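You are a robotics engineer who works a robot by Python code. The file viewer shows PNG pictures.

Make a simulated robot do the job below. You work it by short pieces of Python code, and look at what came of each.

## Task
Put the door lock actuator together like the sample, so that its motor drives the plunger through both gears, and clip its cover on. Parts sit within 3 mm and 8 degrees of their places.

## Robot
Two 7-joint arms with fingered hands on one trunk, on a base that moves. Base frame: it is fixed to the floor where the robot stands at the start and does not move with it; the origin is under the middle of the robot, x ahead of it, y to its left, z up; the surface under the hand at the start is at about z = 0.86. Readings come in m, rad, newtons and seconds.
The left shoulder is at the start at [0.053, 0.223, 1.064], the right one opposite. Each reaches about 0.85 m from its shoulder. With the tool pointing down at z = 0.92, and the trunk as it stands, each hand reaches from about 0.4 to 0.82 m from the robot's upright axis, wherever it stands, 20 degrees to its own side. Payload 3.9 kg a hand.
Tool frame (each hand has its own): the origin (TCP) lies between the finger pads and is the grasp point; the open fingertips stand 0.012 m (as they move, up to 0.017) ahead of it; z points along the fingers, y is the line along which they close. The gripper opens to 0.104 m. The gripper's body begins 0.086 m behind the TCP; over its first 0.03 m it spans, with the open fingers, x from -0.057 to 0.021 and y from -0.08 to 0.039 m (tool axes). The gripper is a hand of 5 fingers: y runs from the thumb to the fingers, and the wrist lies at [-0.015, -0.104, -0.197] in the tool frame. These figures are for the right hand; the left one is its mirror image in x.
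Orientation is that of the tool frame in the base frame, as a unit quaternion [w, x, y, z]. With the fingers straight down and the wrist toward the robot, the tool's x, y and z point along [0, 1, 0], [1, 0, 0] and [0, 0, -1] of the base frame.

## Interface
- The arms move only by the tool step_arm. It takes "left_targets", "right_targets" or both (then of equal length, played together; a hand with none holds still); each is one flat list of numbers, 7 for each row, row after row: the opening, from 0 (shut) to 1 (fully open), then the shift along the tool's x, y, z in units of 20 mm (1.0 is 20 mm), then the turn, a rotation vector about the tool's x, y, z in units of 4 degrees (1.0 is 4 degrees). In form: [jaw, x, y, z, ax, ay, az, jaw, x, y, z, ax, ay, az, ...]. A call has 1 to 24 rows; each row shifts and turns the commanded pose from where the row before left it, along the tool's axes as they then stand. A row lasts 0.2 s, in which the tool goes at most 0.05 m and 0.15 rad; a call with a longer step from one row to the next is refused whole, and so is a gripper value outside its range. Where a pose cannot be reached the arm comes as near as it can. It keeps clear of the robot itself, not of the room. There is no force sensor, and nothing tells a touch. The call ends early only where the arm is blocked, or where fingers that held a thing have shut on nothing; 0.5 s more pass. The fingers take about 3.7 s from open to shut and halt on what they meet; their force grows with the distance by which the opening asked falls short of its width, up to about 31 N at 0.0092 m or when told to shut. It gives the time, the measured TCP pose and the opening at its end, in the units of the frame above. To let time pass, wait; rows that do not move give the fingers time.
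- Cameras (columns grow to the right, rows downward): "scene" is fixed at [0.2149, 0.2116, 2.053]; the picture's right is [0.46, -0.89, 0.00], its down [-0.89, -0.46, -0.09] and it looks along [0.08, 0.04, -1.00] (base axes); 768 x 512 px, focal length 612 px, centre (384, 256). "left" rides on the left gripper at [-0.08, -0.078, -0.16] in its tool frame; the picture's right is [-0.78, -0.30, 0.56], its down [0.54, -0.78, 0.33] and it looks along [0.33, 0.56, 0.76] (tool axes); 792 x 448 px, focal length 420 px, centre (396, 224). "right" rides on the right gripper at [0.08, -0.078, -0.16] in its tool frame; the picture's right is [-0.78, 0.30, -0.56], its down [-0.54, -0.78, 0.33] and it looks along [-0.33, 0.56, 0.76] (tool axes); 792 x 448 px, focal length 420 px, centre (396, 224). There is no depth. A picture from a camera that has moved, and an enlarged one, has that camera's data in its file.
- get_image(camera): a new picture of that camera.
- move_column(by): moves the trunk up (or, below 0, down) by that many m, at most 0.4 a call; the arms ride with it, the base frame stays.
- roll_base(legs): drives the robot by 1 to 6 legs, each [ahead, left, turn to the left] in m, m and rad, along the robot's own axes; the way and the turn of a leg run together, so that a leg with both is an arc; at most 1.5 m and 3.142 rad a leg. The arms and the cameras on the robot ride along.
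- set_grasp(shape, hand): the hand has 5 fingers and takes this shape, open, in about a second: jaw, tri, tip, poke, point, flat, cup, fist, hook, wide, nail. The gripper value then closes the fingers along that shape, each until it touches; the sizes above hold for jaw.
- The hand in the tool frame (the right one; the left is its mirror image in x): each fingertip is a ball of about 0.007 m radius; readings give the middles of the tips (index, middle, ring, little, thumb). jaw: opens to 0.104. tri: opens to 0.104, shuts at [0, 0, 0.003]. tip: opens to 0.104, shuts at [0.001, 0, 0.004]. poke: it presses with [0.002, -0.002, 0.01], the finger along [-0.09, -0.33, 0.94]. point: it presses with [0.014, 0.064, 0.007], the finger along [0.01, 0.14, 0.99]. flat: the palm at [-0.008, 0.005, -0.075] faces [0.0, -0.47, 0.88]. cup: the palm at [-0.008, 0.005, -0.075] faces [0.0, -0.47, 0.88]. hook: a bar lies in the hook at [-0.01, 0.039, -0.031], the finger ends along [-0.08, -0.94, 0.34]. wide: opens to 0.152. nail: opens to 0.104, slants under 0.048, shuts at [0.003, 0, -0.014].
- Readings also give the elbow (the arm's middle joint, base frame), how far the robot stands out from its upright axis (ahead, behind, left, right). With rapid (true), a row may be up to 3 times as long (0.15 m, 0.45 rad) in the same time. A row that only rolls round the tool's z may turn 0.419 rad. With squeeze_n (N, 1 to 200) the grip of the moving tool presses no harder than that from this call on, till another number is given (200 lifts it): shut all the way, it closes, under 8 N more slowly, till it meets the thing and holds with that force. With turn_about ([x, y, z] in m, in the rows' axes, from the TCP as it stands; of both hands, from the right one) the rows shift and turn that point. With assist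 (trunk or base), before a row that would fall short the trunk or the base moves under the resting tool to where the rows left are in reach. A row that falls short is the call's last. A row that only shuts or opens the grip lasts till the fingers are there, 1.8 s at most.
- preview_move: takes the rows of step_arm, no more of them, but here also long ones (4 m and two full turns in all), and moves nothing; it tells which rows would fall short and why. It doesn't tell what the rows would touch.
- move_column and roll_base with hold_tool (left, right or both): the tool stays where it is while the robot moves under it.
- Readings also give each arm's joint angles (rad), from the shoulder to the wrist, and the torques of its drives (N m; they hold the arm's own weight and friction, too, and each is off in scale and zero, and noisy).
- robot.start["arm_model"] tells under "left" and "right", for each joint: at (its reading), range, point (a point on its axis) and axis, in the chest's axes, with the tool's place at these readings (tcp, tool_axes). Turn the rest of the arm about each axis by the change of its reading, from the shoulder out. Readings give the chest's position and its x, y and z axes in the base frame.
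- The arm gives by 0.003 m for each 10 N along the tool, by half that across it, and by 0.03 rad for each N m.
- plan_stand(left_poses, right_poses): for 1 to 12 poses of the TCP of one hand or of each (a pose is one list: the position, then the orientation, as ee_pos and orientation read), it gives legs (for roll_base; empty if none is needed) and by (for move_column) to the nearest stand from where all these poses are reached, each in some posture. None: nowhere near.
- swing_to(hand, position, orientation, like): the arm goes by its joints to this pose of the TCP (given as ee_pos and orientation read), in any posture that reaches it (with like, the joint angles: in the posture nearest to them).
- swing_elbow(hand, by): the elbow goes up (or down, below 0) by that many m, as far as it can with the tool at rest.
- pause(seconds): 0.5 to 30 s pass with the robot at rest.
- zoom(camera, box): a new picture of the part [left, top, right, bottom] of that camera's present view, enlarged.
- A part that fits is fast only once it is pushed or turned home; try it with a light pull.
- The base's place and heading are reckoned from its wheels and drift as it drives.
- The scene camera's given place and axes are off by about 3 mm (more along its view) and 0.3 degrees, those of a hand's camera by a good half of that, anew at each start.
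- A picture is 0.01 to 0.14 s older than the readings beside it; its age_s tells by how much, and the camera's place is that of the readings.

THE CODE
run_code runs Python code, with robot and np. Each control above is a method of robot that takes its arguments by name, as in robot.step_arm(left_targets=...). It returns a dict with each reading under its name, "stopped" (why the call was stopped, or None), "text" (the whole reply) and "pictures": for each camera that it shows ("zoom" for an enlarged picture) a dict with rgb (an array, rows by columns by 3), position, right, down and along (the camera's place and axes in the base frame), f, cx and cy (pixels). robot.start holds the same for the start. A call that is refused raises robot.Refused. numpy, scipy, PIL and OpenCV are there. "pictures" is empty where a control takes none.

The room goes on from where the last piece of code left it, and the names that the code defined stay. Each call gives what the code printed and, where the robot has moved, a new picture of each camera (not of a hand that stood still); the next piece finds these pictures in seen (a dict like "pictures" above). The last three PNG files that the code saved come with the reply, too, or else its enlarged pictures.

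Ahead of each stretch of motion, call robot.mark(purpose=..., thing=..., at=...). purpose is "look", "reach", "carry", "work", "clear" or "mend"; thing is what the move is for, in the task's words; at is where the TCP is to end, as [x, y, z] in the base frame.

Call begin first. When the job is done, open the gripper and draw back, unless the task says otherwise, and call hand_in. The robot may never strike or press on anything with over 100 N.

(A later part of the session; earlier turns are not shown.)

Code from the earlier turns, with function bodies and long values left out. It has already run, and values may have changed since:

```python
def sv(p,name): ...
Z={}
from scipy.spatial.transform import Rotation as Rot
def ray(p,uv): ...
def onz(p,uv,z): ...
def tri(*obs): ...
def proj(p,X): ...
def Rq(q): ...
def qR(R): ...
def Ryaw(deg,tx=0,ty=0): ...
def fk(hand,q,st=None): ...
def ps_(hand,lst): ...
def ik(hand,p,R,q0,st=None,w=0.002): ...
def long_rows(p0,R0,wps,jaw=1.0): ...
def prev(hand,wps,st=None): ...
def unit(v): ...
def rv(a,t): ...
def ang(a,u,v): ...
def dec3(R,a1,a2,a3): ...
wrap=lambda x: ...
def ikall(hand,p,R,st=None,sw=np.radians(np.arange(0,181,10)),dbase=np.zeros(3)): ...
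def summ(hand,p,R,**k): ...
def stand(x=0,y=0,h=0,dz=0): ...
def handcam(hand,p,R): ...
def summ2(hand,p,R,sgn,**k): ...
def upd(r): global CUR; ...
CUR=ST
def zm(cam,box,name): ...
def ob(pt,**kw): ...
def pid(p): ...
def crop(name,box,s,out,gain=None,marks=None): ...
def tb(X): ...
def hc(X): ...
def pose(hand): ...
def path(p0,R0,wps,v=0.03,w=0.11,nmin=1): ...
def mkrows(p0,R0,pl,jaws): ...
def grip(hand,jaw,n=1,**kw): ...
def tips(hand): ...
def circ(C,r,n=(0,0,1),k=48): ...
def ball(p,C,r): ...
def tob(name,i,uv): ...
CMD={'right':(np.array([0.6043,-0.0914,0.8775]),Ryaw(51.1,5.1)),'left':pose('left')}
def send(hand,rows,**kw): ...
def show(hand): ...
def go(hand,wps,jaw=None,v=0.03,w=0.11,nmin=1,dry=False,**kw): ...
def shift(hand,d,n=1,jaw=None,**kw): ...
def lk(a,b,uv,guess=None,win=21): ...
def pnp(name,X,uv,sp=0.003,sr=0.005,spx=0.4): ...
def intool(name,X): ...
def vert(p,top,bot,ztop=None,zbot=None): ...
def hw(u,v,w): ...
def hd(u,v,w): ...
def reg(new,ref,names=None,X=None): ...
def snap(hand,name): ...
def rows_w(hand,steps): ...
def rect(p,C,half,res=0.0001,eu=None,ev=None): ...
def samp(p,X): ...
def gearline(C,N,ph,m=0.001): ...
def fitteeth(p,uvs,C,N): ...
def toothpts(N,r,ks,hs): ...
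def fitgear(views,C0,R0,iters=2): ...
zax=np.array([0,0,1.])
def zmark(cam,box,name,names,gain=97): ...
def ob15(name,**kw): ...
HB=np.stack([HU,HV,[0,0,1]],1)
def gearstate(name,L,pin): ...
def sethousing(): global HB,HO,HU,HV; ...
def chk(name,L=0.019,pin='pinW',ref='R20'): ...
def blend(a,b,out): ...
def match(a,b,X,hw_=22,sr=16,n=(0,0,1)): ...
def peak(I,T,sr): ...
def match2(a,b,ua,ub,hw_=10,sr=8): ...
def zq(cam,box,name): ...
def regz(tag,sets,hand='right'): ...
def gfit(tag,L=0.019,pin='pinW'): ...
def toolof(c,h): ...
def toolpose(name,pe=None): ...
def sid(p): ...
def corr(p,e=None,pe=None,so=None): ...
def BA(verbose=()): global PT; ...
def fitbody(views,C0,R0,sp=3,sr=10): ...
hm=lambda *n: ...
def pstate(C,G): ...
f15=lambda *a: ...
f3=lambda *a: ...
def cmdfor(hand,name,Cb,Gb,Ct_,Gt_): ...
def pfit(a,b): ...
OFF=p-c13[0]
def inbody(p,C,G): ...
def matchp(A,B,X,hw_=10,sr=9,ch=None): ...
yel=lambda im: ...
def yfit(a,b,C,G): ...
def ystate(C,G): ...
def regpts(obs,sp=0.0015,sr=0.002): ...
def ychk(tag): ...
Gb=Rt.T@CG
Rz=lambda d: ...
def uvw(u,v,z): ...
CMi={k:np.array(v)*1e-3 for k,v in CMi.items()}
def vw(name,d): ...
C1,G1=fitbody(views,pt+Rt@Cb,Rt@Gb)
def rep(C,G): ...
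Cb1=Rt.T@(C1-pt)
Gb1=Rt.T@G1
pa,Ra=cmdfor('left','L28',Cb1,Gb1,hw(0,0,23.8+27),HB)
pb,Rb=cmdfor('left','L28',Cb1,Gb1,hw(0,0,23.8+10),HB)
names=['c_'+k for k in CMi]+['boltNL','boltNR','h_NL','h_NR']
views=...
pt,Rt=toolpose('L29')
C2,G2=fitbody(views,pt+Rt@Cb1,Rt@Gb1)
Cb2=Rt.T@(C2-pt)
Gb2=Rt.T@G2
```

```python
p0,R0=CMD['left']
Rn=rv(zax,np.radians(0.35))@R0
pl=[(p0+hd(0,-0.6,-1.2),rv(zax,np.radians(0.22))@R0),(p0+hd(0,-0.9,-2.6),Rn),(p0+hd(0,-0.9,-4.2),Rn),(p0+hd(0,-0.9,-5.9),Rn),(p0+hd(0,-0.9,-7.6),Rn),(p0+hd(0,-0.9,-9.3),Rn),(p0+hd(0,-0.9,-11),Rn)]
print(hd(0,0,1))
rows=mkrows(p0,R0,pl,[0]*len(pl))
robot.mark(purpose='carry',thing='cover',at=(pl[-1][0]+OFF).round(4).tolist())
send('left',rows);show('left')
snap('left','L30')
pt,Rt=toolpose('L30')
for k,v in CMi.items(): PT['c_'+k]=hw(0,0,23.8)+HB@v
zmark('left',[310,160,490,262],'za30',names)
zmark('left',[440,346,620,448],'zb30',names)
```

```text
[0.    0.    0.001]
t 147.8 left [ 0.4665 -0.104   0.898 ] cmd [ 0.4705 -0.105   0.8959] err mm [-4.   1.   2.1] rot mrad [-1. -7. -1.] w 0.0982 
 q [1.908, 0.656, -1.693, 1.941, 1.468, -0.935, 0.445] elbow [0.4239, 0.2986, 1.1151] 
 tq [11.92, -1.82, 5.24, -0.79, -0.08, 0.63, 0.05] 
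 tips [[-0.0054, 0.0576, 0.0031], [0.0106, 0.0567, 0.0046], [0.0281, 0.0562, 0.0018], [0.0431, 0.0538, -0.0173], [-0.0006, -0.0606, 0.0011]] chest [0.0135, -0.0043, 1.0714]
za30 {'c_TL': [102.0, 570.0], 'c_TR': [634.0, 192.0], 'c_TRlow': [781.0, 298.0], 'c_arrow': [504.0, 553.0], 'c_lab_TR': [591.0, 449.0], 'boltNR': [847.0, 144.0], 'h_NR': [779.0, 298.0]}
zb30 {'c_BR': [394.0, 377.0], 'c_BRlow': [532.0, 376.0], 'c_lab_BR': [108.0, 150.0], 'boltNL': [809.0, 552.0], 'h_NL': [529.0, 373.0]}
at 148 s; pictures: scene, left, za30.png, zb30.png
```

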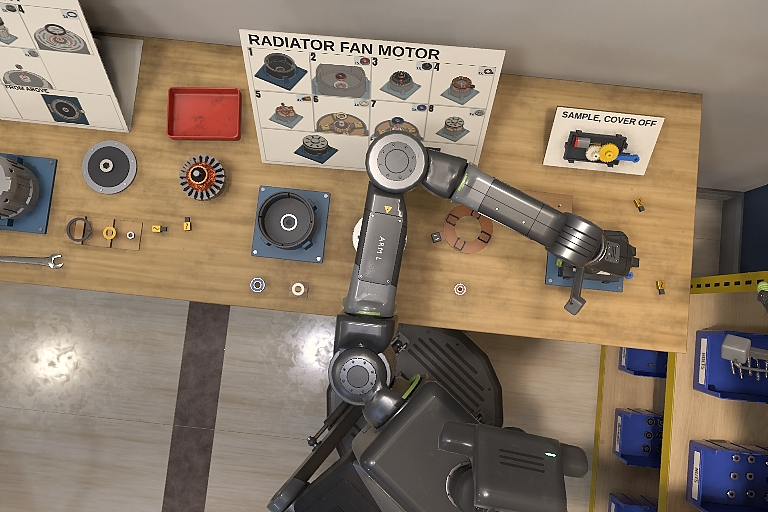

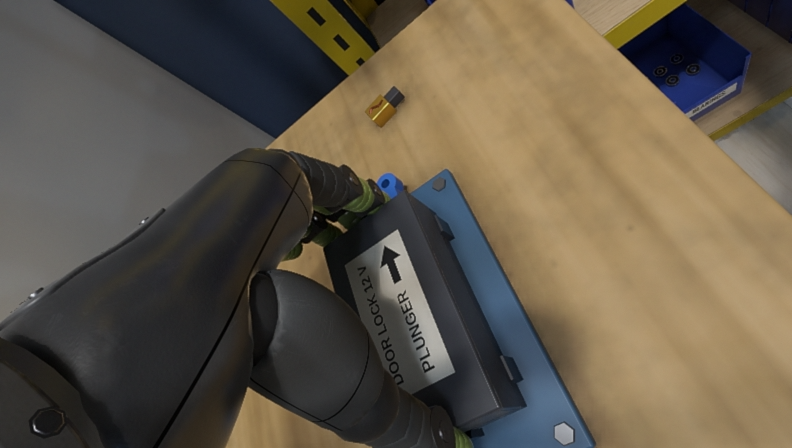

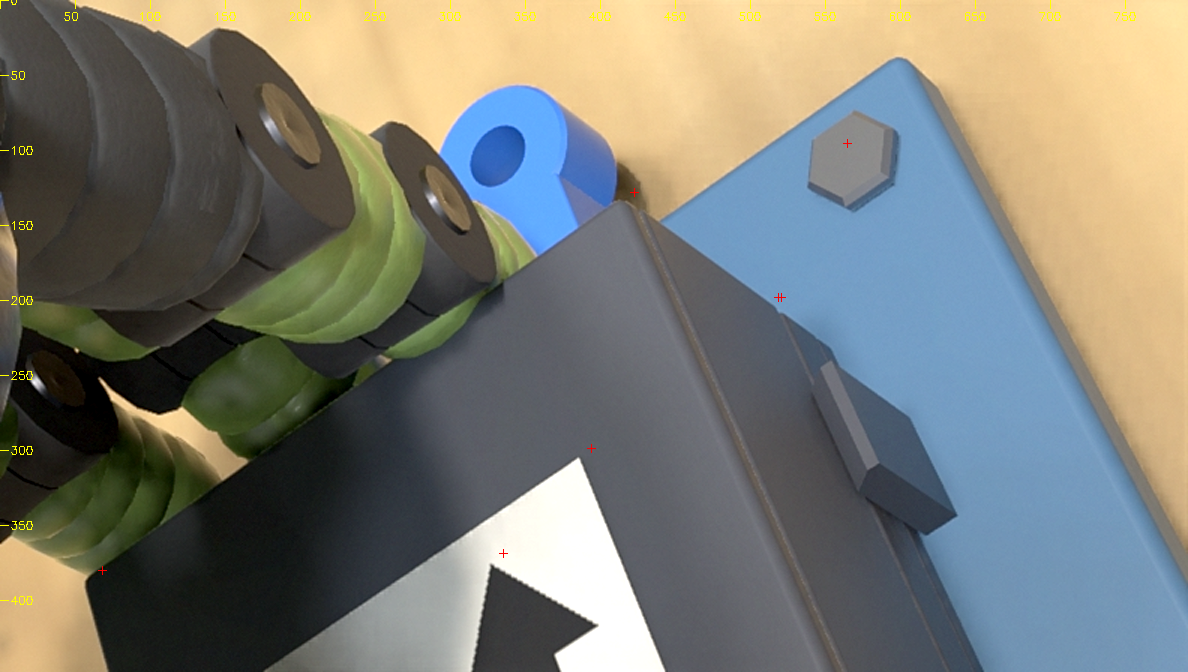

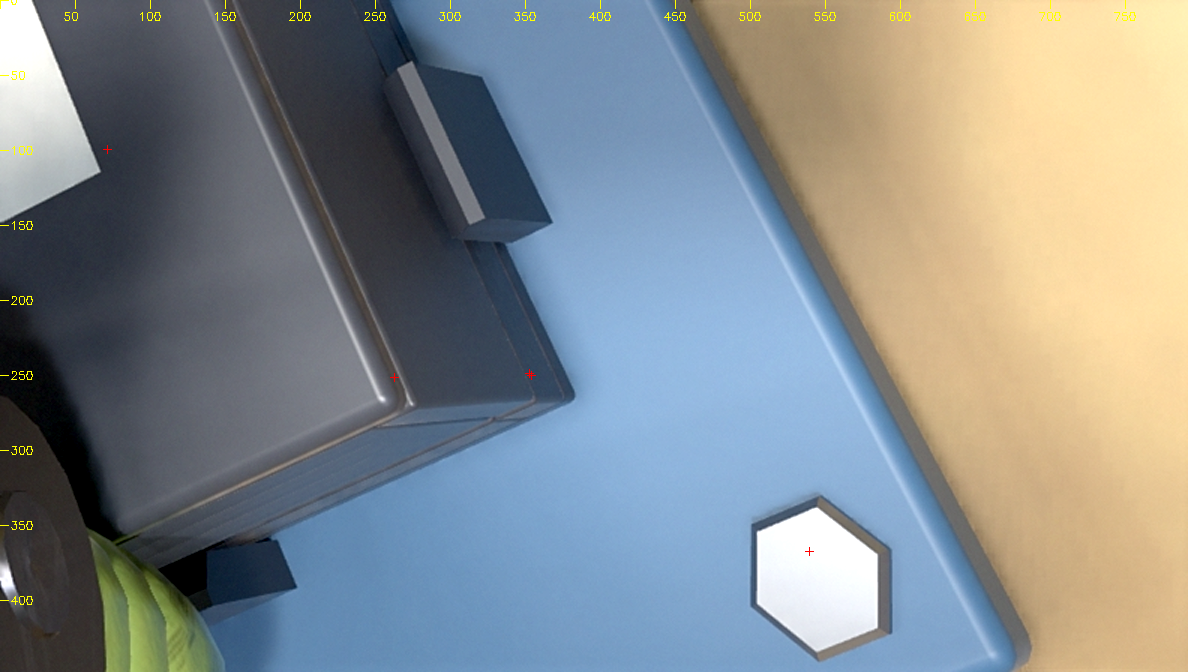

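```python
regpts([('za30','boltNR',f15(849,158)),('za30','h_NR',f15(783,312)),('zb30','boltNL',f15(817.5,579)),('zb30','h_NL',f15(537,402))])
views=vw('za30',dict(TL=(85,580,4),TR=(621,200,4),arrow=(491,564,1.5),lab_TR=(580,458,1),TRlow=(778,311,2)))+vw('zb30',dict(BR=(393,406,4),BRlow=(534,401,2),lab_BR=(101,172,1)))
pt,Rt=toolpose('L30');print(pt,pt-CMD['left'][0])
C3,G3=fitbody(views,pt+Rt@Cb2,Rt@Gb2)
rep(C3,G3)
print('eye',hc(onz(corr('za30'),f15(497.5,156.5),hw(0,0,3.5)[2])))
for t in CUR['left_fingertips']: print(hc(pt+Rt@np.array(t)).round(1))
zm('left',[400,240,580,342],'zc30');crop('zc30',(0,0,792,448),1.5,'zc30',97)
zm('scene',[540,220,668,305],'s30')
```

```text
res [ 0.8 -0.3 -0.8  0.7  0.3  0.7 -0.3 -1.6] [-0.2 -1.3  0.8  0.1  0.3  0.1]
[ 0.4652 -0.1058  0.8982] [-0.0053 -0.0008  0.0024]
rms 0.57 sd [0.22 0.11 0.48 0.7  0.75 0.27]
top centre [-0.1 -0.2 26.1] bottom centre [-0.3 -0.2  2.3] rot deg (U,V,W) [0.16 0.48 0.31]
  corner [52.5 28.   1.9]
  corner [ 52.8 -27.8   1.8]
  corner [-53.5  27.4   2.8]
  corner [-53.2 -28.4   2.7]
eye [ 81.5 -11.1   3.5]
[60.3 -9.8 16.5]
[59.4  6.2 14.9]
[59.  23.7 17.5]
[57.3 38.9 36.5]
[-57.8  -4.5  21.9]
at 148 s; pictures: zc30.png, s30.png
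```

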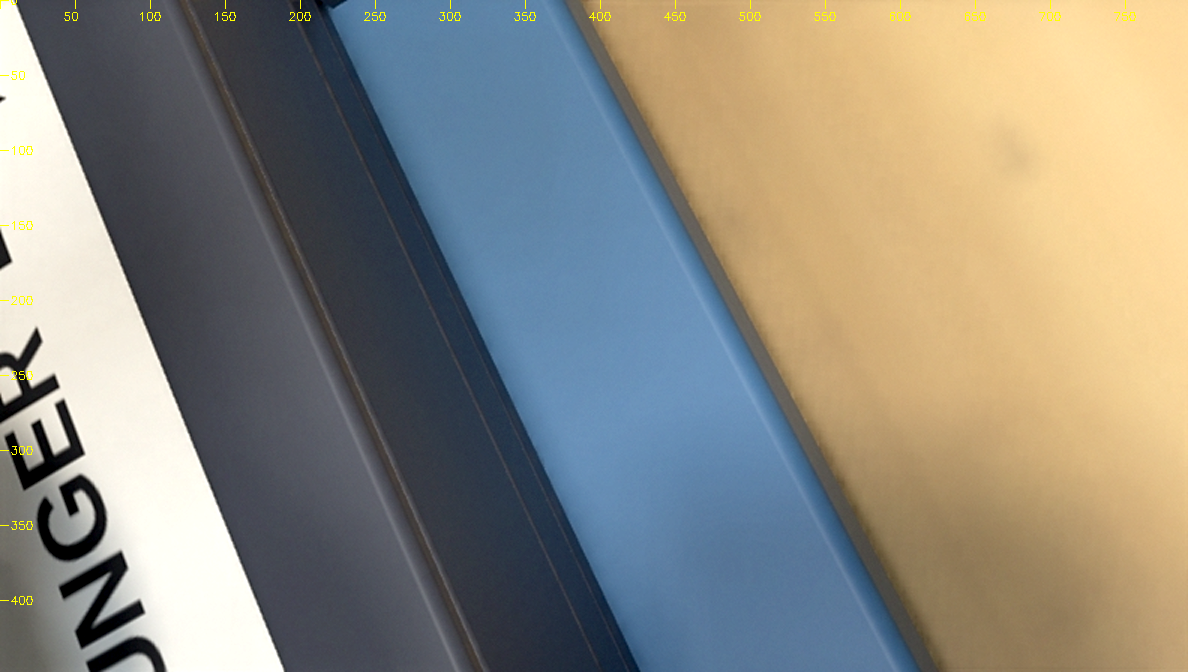

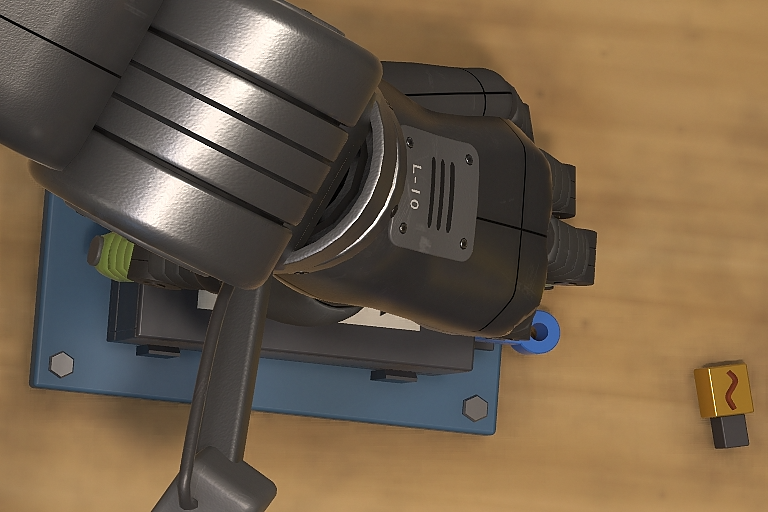

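```python
def jac(hand):
    q=np.array(CUR[hand+'_joint angles']);p=fk(hand,q,CUR)[0]
    return np.stack([(fk(hand,q+1e-5*np.eye(7)[i],CUR)[0]-p)/1e-5 for i in range(7)],1)
J=jac('left');print((HB.T@J).round(3))
TQ0=np.array([13.79, -1.87, 6.42, -1.67, -0.34, 1.02, 0.01])
def force(hand='left'):
    J=HB.T@jac(hand);d=np.array(CUR[hand+'_joint torques'])-TQ0
    W=1/np.array([0.5,0.5,0.3,0.2,0.08,0.08,0.08])
    F=np.linalg.lstsq(-J.T*W[:,None],d*W,rcond=None)[0];print('force on hand (U,V,W)',F.round(1),'dtq',d.round(2));return F
force()
```

```text
[[ 0.102 -0.19   0.197 -0.136 -0.069  0.177  0.012]
 [ 0.131  0.38  -0.06  -0.385 -0.181 -0.094 -0.035]
 [ 0.422  0.036  0.403 -0.058 -0.018  0.095  0.009]]
force on hand (U,V,W) [1.2 1.  2.9] dtq [-1.87  0.05 -1.18  0.88  0.26 -0.39  0.04]
at 148 s; pictures: none, as the robot has not moved
```

```python
robot.mark(purpose='work',thing='cover',at=(CMD['left'][0]+OFF).round(4).tolist())
send('left',rows_w('left',[(0,hd(0,0,-0.8)),(0,hd(0,0,-1.2)),(0,hd(0,0,-1.5)),(0,hd(0,0,-1.5)),(0,hd(0,0,-1.0))]),squeeze_n=28);show('left');force()
snap('left','L31')
zmark('left',[310,160,490,262],'za31',names)
zmark('left',[440,346,620,448],'zb31',names)
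```

```text
t 149.0 left [ 0.467  -0.1049  0.8985] cmd [ 0.4705 -0.105   0.8899] err mm [-3.5  0.1  8.6] rot mrad [ -5. -11.  -5.] w 0.1009 
 q [1.902, 0.654, -1.689, 1.93, 1.473, -0.932, 0.433] elbow [0.4242, 0.2959, 1.1147] 
 tq [7.69, -2.3, 1.36, -0.81, -0.11, -0.87, -0.24] 
 tips [[-0.0068, 0.0569, 0.0024], [0.0111, 0.0539, 0.0039], [0.0272, 0.0548, 0.0009], [0.0428, 0.0513, -0.0162], [-0.0004, -0.062, 0.0011]] chest [0.0133, -0.0036, 1.0714]
force on hand (U,V,W) [ 3.3 -0.8 12.1] dtq [-6.1  -0.43 -5.06  0.86  0.23 -1.89 -0.25]
za31 {'c_TL': [110.0, 594.0], 'c_TR': [643.0, 217.0], 'c_TRlow': [788.0, 321.0], 'c_arrow': [513.0, 578.0], 'c_lab_TR': [601.0, 473.0], 'boltNR': [853.0, 167.0], 'h_NR': [786.0, 321.0]}
zb31 {'c_BR': [409.0, 404.0], 'c_BRlow': [544.0, 401.0], 'c_lab_BR': [121.0, 176.0], 'boltNL': [821.0, 577.0], 'h_NL': [541.0, 398.0]}
at 149 s; pictures: scene, za31.png, zb31.png
```

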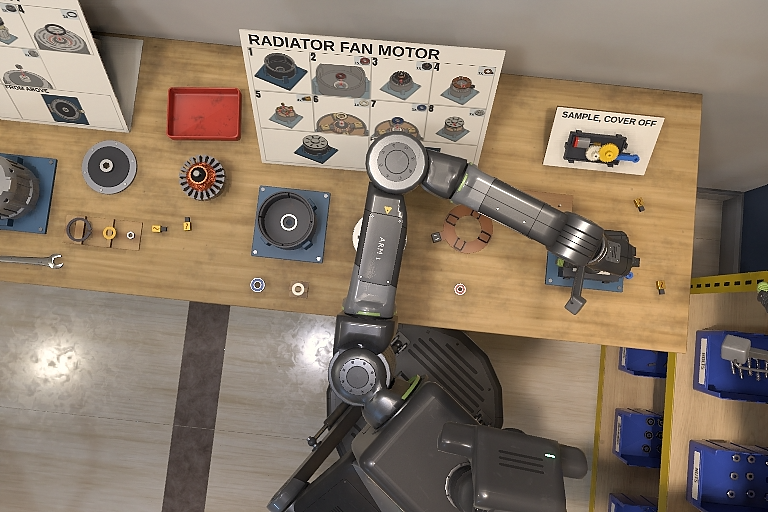

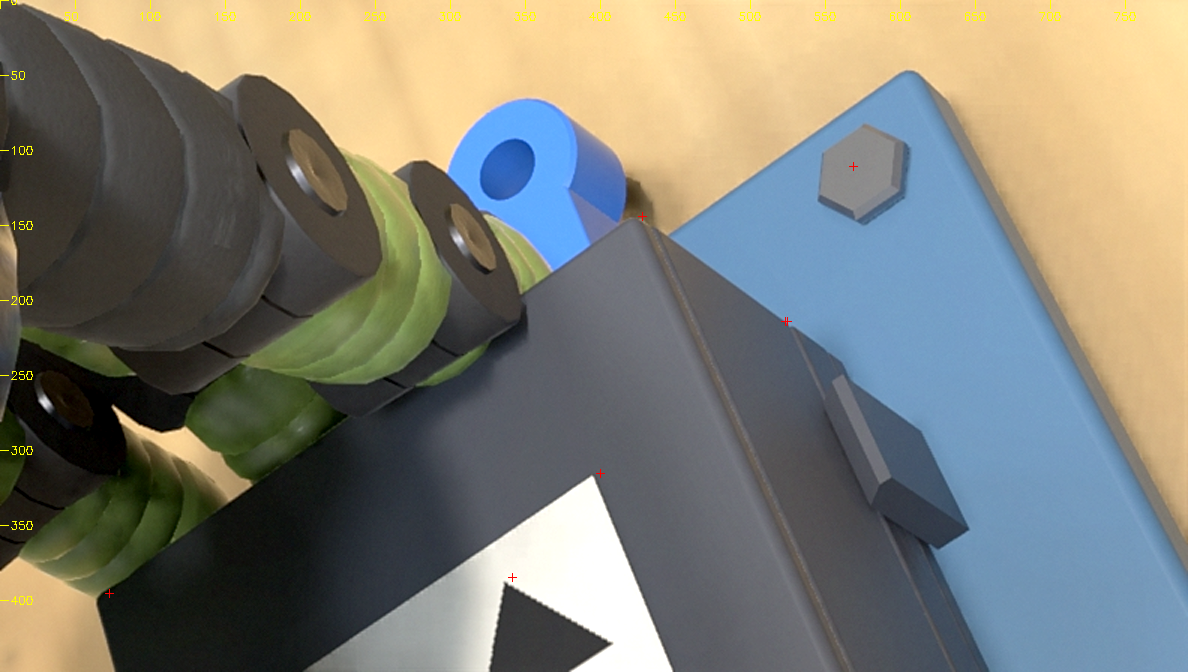

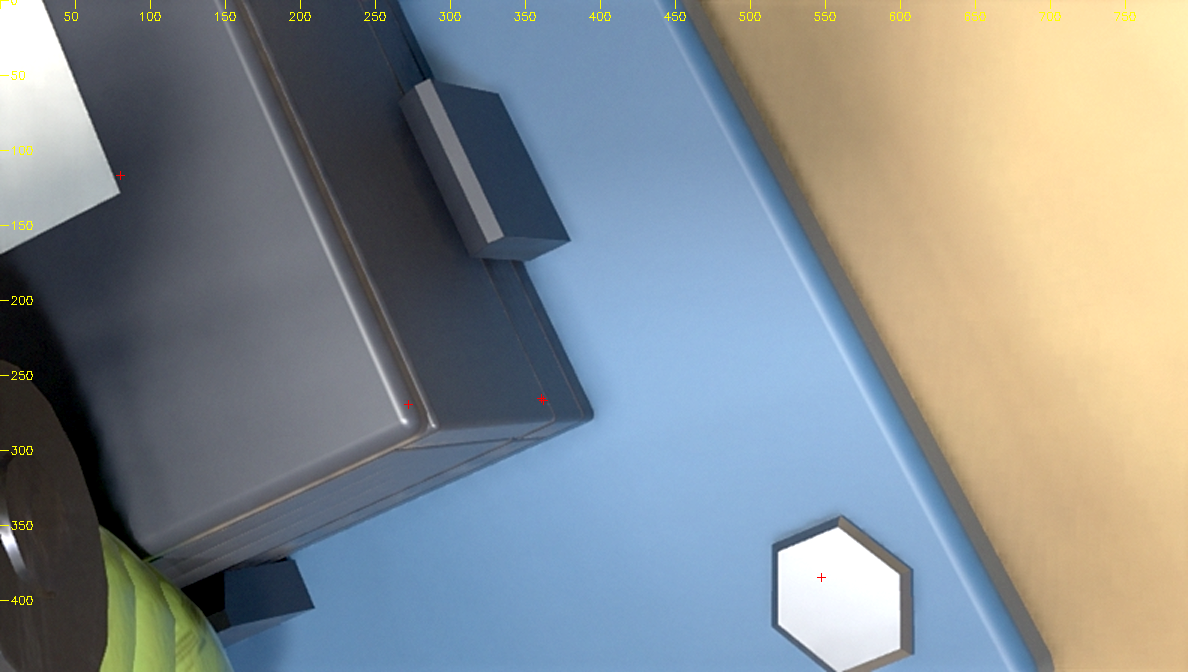

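```python
send('left',rows_w('left',[(0,hd(0,0,-2)),(0,hd(0,0,-2)),(0,hd(0,0,-2))]));show('left');force()
snap('left','L32')
zmark('left',[310,160,490,262],'za32',names)
zmark('left',[440,346,620,448],'zb32',names)
```

```text
t 149.7 left [ 0.4656 -0.1071  0.8987] cmd [ 0.4705 -0.105   0.8839] err mm [-4.9 -2.1 14.8] rot mrad [-10. -13.   1.] w 0.1006 
 q [1.899, 0.653, -1.689, 1.932, 1.461, -0.929, 0.443] elbow [0.4253, 0.2971, 1.1143] 
 tq [3.67, -3.74, -1.88, 0.8, 0.27, -1.15, -0.28] 
 tips [[-0.0046, 0.057, 0.0031], [0.0111, 0.0539, 0.0039], [0.0272, 0.0548, 0.0009], [0.0428, 0.0513, -0.0162], [0.0006, -0.0631, -0.0002]] chest [0.0128, -0.0031, 1.0715]
force on hand (U,V,W) [ 1.1  1.7 21.4] dtq [-10.12  -1.87  -8.3    2.47   0.61  -2.17  -0.29]
za32 {'c_TL': [105.0, 602.0], 'c_TR': [641.0, 225.0], 'c_TRlow': [789.0, 331.0], 'c_arrow': [508.0, 588.0], 'c_lab_TR': [596.0, 483.0], 'boltNR': [856.0, 176.0], 'h_NR': [786.0, 331.0]}
zb32 {'c_BR': [400.0, 434.0], 'c_BRlow': [540.0, 430.0], 'c_lab_BR': [111.0, 199.0], 'boltNL': [821.0, 612.0], 'h_NL': [538.0, 428.0]}
at 150 s; pictures: scene, za32.png, zb32.png
```

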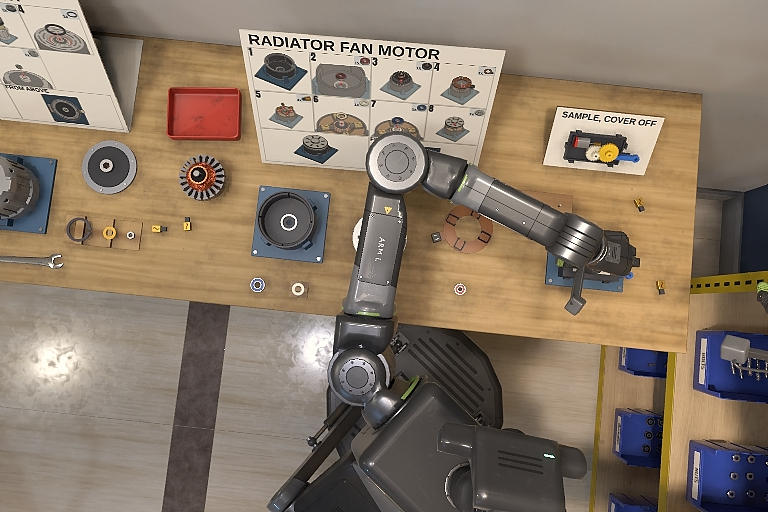

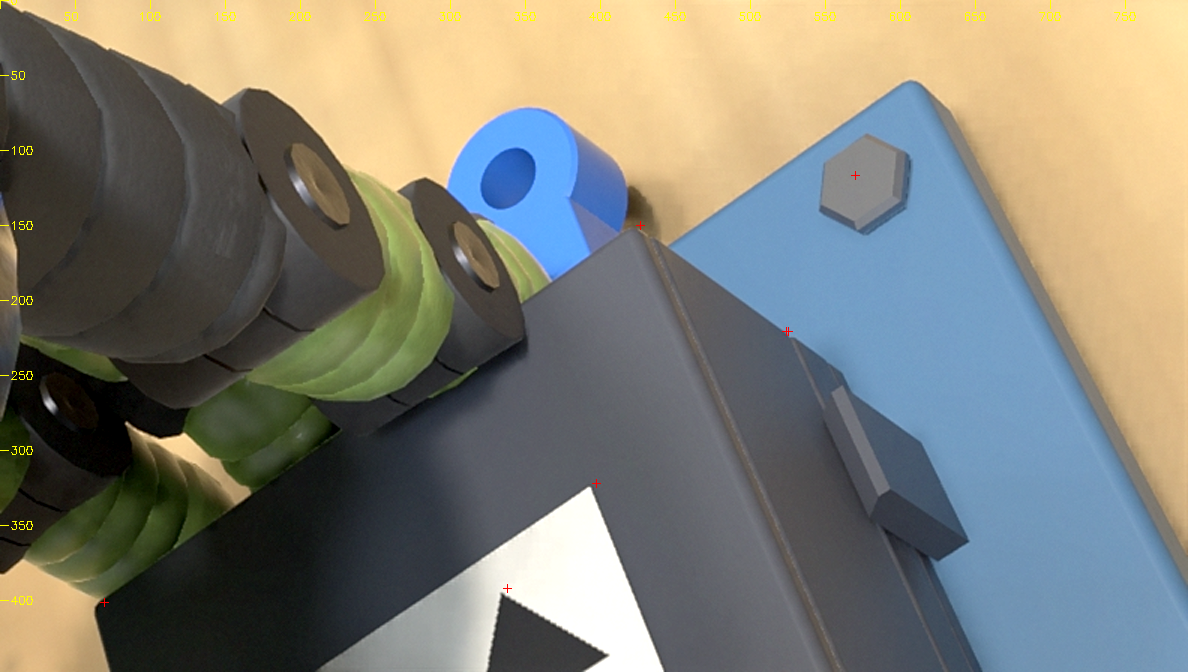

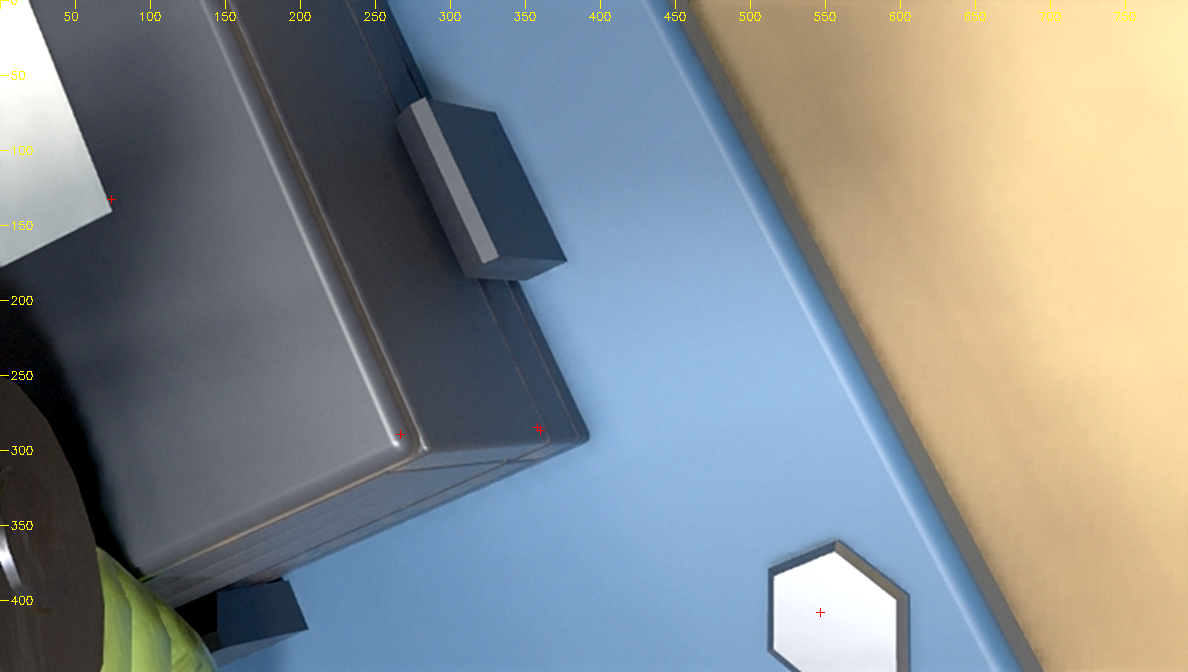

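```python
robot.mark(purpose='work',thing='cover',at=[0.466,-0.105,0.899])
send('left',rows_w('left',[(0,hd(0,0,4)),(0,hd(0,0,5)),(0,hd(0,0,4)),(0,hd(0,0,2.2)),(0,hd(0,0,1.4))]));show('left');force()
snap('left','L33')
zmark('left',[310,160,490,262],'za33',names)
zmark('left',[440,346,620,448],'zb33',names)
```

```text
t 150.9 left [ 0.4662 -0.1058  0.9017] cmd [ 0.4705 -0.105   0.9005] err mm [-4.3 -0.8  1.2] rot mrad [ 2. -4. -1.] w 0.1007 
 q [1.908, 0.651, -1.681, 1.93, 1.482, -0.949, 0.436] elbow [0.422, 0.2945, 1.1156] 
 tq [13.99, -1.55, 5.84, -0.62, 0.24, 0.14, -0.22] 
 tips [[-0.0062, 0.0561, 0.0043], [0.0111, 0.0539, 0.0039], [0.0272, 0.0548, 0.0009], [0.0428, 0.0513, -0.0162], [-0.0005, -0.0623, 0.0007]] chest [0.0147, -0.0053, 1.0712]
force on hand (U,V,W) [ 6.2  0.9 -1.5] dtq [ 0.2   0.32 -0.58  1.05  0.58 -0.88 -0.23]
za33 {'c_TL': [118.0, 603.0], 'c_TR': [650.0, 231.0], 'c_TRlow': [793.0, 333.0], 'c_arrow': [521.0, 591.0], 'c_lab_TR': [608.0, 488.0], 'boltNR': [857.0, 178.0], 'h_NR': [791.0, 333.0]}
zb33 {'c_BR': [413.0, 416.0], 'c_BRlow': [545.0, 409.0], 'c_lab_BR': [128.0, 188.0], 'boltNL': [819.0, 583.0], 'h_NL': [542.0, 406.0]}
at 151 s; pictures: scene, left, za33.png, zb33.png
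```

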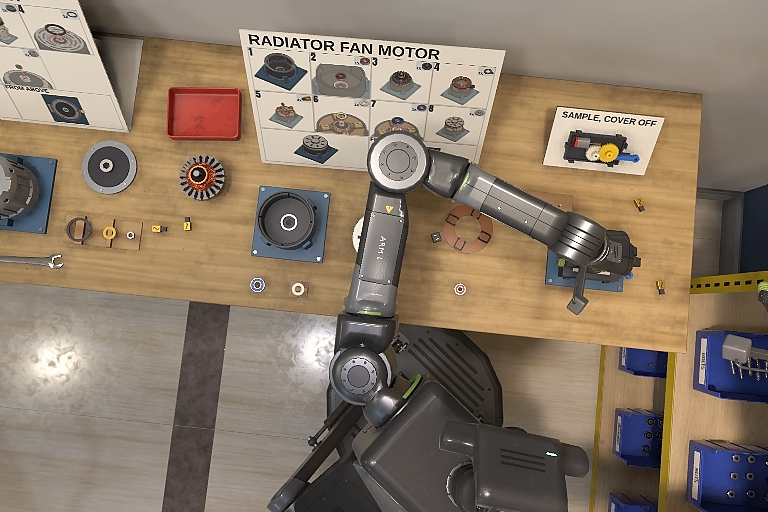

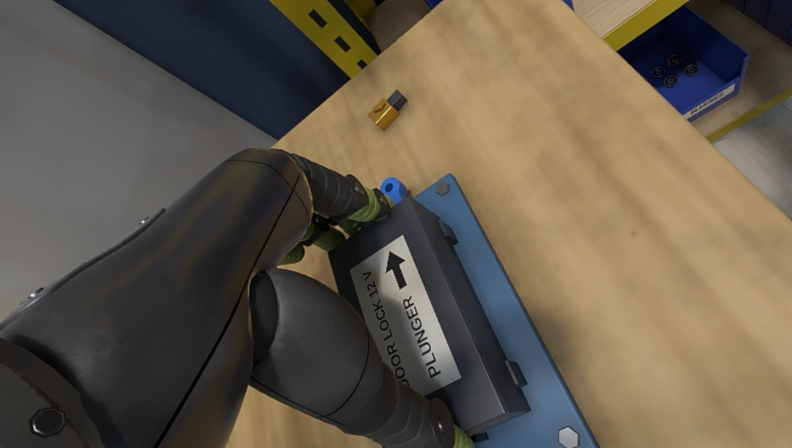

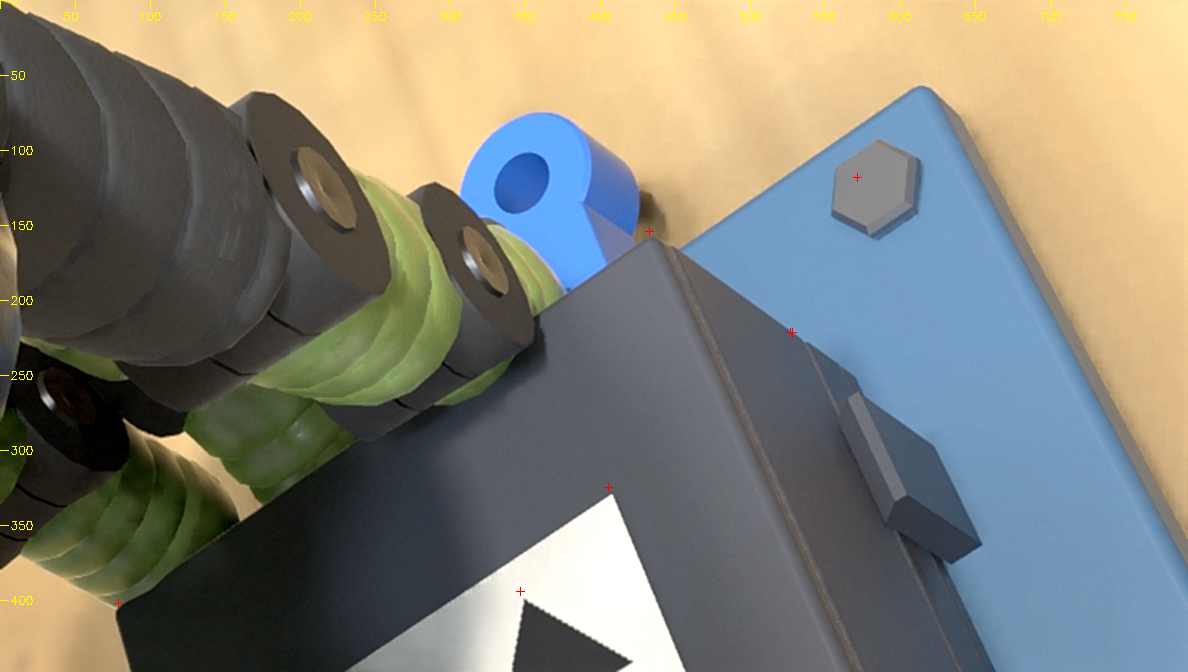

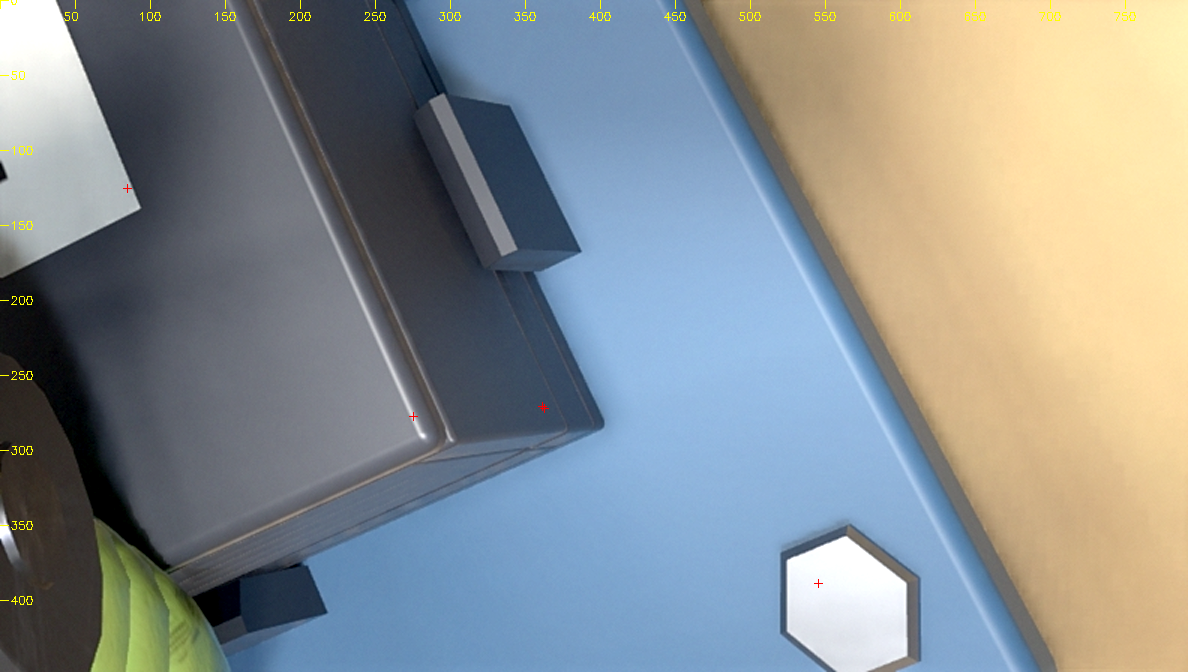

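```python
regpts([('za33','boltNR',f15(872,187)),('za33','h_NR',f15(806,342)),('zb33','boltNL',f15(847,607)),('zb33','h_NL',f15(566,431))])
views=vw('za33',dict(TL=(115,610,4),TR=(652,237,4),arrow=(525,599,1.5),lab_TR=(613,494,1),TRlow=(804,341,2)))+vw('zb33',dict(BR=(433,443,4),BRlow=(566,431,2),lab_BR=(141,209,1)))
pt,Rt=toolpose('L33');print(pt,pt-CMD['left'][0])
C4,G4=fitbody(views,hw(0,0,24.5),HB)
rep(C4,G4)
for t in CUR['left_fingertips']: print(hc(pt+Rt@np.array(t)).round(1))
zm('left',[380,373,512,448],'zt33');crop('zt33',(0,0,792,448),1.5,'zt33',97)
zm('scene',[540,225,668,310],'s33')
```

```text
res [ 0.1 -0.3 -0.2  0.5 -0.5  0.8  0.6 -1.3] [-1.1 -0.8  1.3  0.4 -0.3  0.2]
[ 0.4659 -0.1077  0.9012] [-0.0046 -0.0027  0.0007]
rms 0.52 sd [0.21 0.1  0.47 0.69 0.76 0.26]
top centre [-0.1 -0.1 25.5] bottom centre [-0.2 -0.1  1.7] rot deg (U,V,W) [0.01 0.23 0.19]
  corner [52.7 28.   1.5]
  corner [ 52.9 -27.8   1.5]
  corner [-53.3  27.6   1.9]
  corner [-53.1 -28.2   1.9]
[ 60.7 -10.6  18.1]
[58.6  6.7 18.3]
[59.7 22.8 21. ]
[56.8 38.7 38. ]
[-57.5  -4.3  25.6]
at 151 s; pictures: zt33.png, s33.png
```

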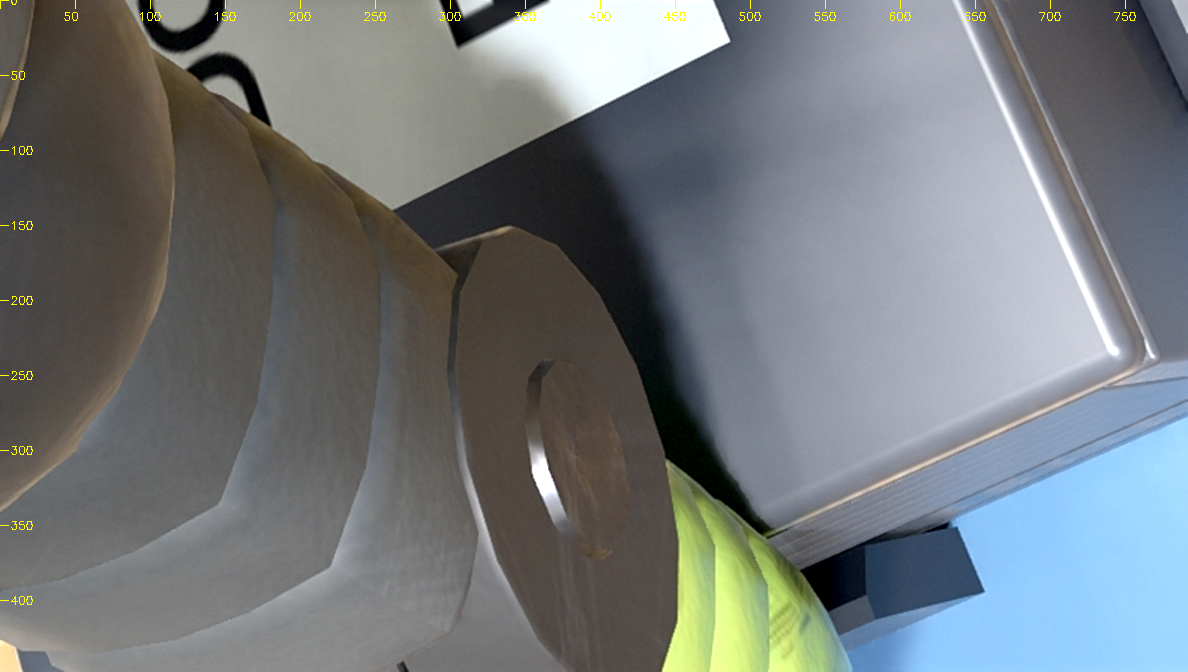

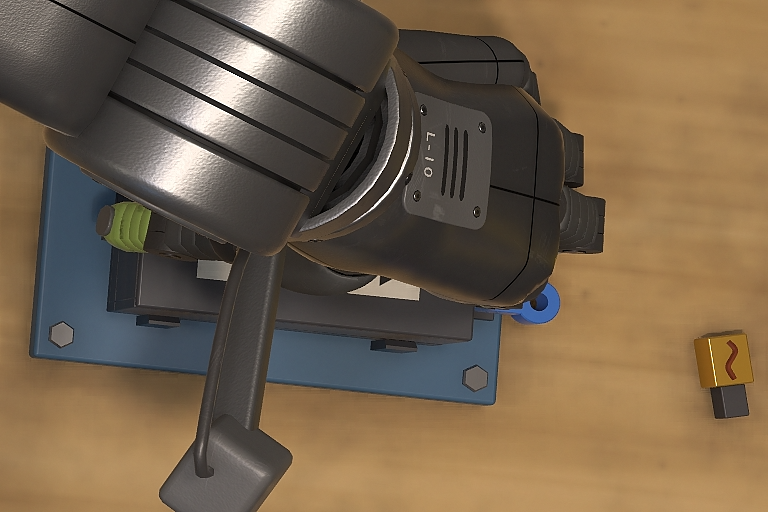

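```python
send('left',rows_w('left',[(0,hd(0,0,1.5)),(0,hd(0,0,1.0))]));show('left');force()
snap('left','L34')
zmark('left',[310,160,490,262],'za34',names)
zmark('left',[440,346,620,448],'zb34',names)
```

```text
t 151.8 left [ 0.4654 -0.1093  0.9148] cmd [ 0.4705 -0.105   0.903 ] err mm [-5.1 -4.3 11.8] rot mrad [-10. -14.  -1.] w 0.0461 
 q [1.923, 0.648, -1.667, 1.925, 1.496, -0.956, 0.435] elbow [0.4242, 0.295, 1.1232] 
 tq [6.25, -1.53, -0.05, 0.85, 0.48, -1.74, -0.31] 
 tips [[-0.0054, 0.0403, 0.0076], [0.0108, 0.046, 0.005], [0.0272, 0.0499, 0.0018], [0.0428, 0.0513, -0.0162], [0.0005, -0.0225, 0.0062]] chest [0.013, -0.0057, 1.0708]
force on hand (U,V,W) [ 8.2  0.6 13.7] dtq [-7.54  0.34 -6.47  2.52  0.82 -2.76 -0.32]
za34 {'c_TR': [749.0, 337.0], 'c_TRlow': [881.0, 428.0], 'c_lab_TR': [711.0, 584.0], 'boltNR': [941.0, 276.0], 'h_NR': [879.0, 429.0]}
zb34 {'c_BR': [500.0, 477.0], 'c_BRlow': [621.0, 468.0], 'c_lab_BR': [225.0, 256.0], 'boltNL': [885.0, 638.0], 'h_NL': [619.0, 466.0]}
at 152 s; pictures: scene, left, za34.png, zb34.png
```

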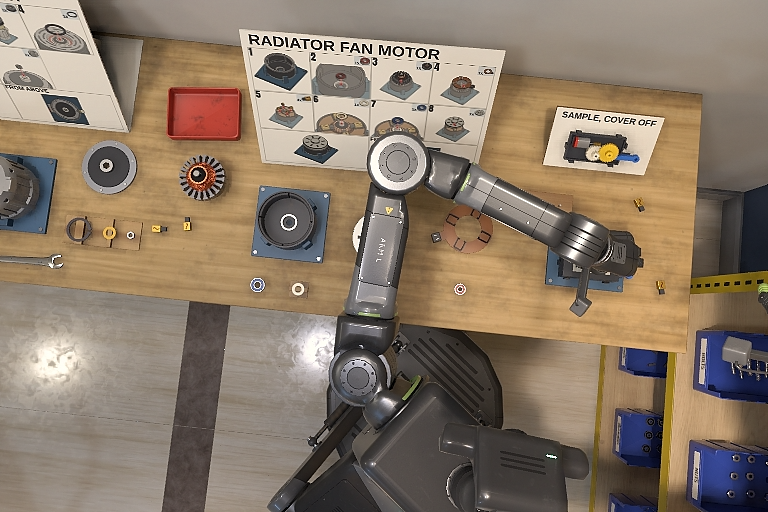

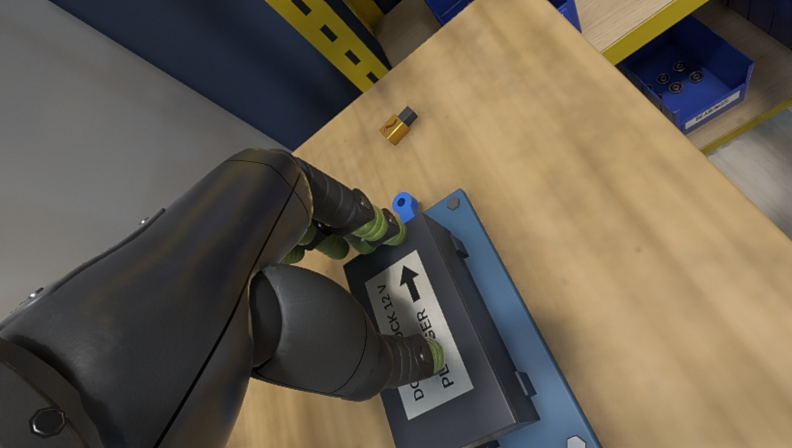

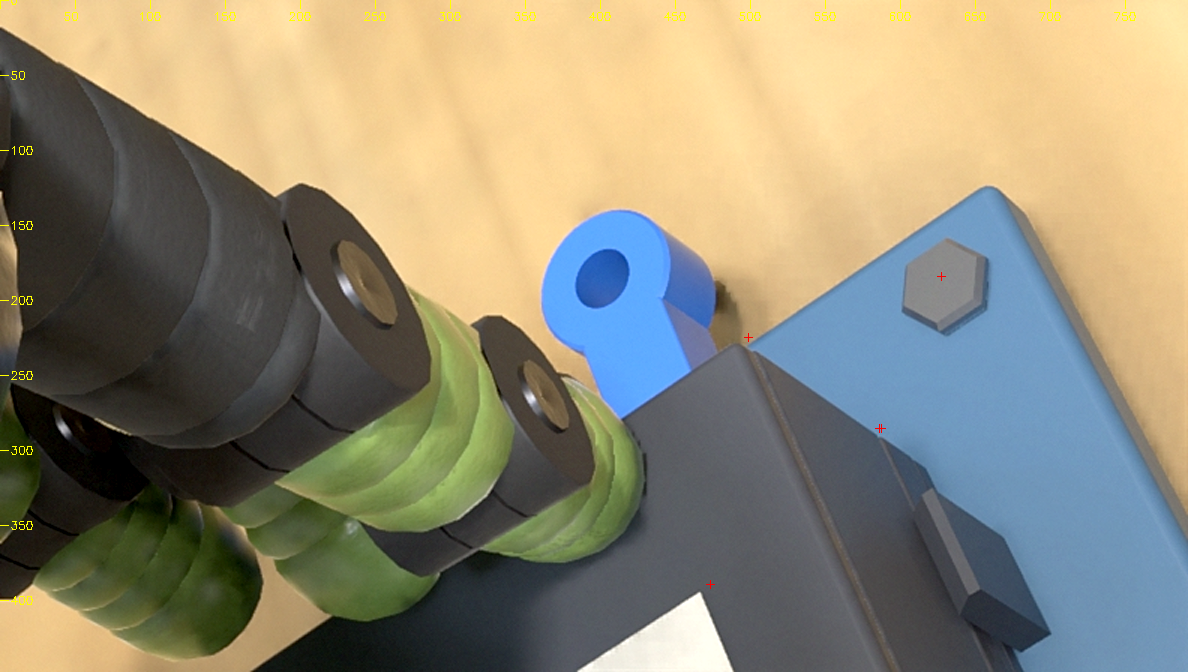

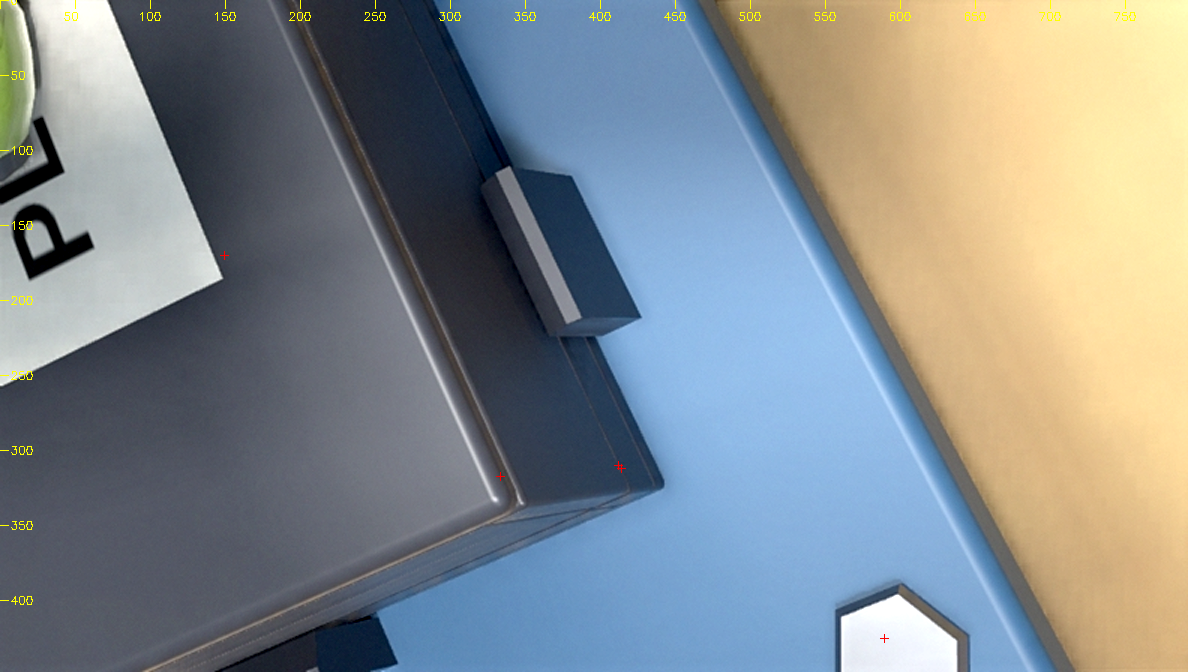

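```python
p0,R0=CMD['left']
robot.mark(purpose='mend',thing='cover',at=[0.466,-0.105,0.896])
send('left',rows_w('left',[(0.45,hd(0,0,7)),(0.55,hd(0,0,5)),(0.65,hd(0,0,2)),(0.8,hd(0,0,0))]),squeeze_n=10);show('left');force()
snap('left','L35')
pt,Rt=toolpose('L35')
for t in CUR['left_fingertips']: print(hc(pt+Rt@np.array(t)).round(1))
```

```text
t 153.7 left [ 0.465  -0.1043  0.9181] cmd [ 0.4705 -0.105   0.917 ] err mm [-5.5  0.7  1.1] rot mrad [ 1. -8. -3.] w 0.1175 
 q [1.951, 0.651, -1.677, 1.93, 1.524, -0.963, 0.429] elbow [0.4206, 0.2962, 1.1314] 
 tq [13.75, -1.85, 6.68, -1.67, -0.21, 0.87, -0.01] 
 tips [[-0.0065, 0.0654, -0.0004], [0.0105, 0.0683, -0.0006], [0.0272, 0.0674, -0.0049], [0.0423, 0.0643, -0.0245], [0.0003, -0.0687, -0.0039]] chest [0.0144, -0.0052, 1.0699]
force on hand (U,V,W) [ 1.3  0.1 -0.9] dtq [-0.04  0.02  0.26  0.    0.13 -0.15 -0.02]
[ 67.3 -12.3  38.9]
[70.3  4.7 38.8]
[69.6 21.5 42.9]
[67.2 36.8 62.4]
[-66.6  -4.8  46.5]
at 154 s; pictures: scene, left
```

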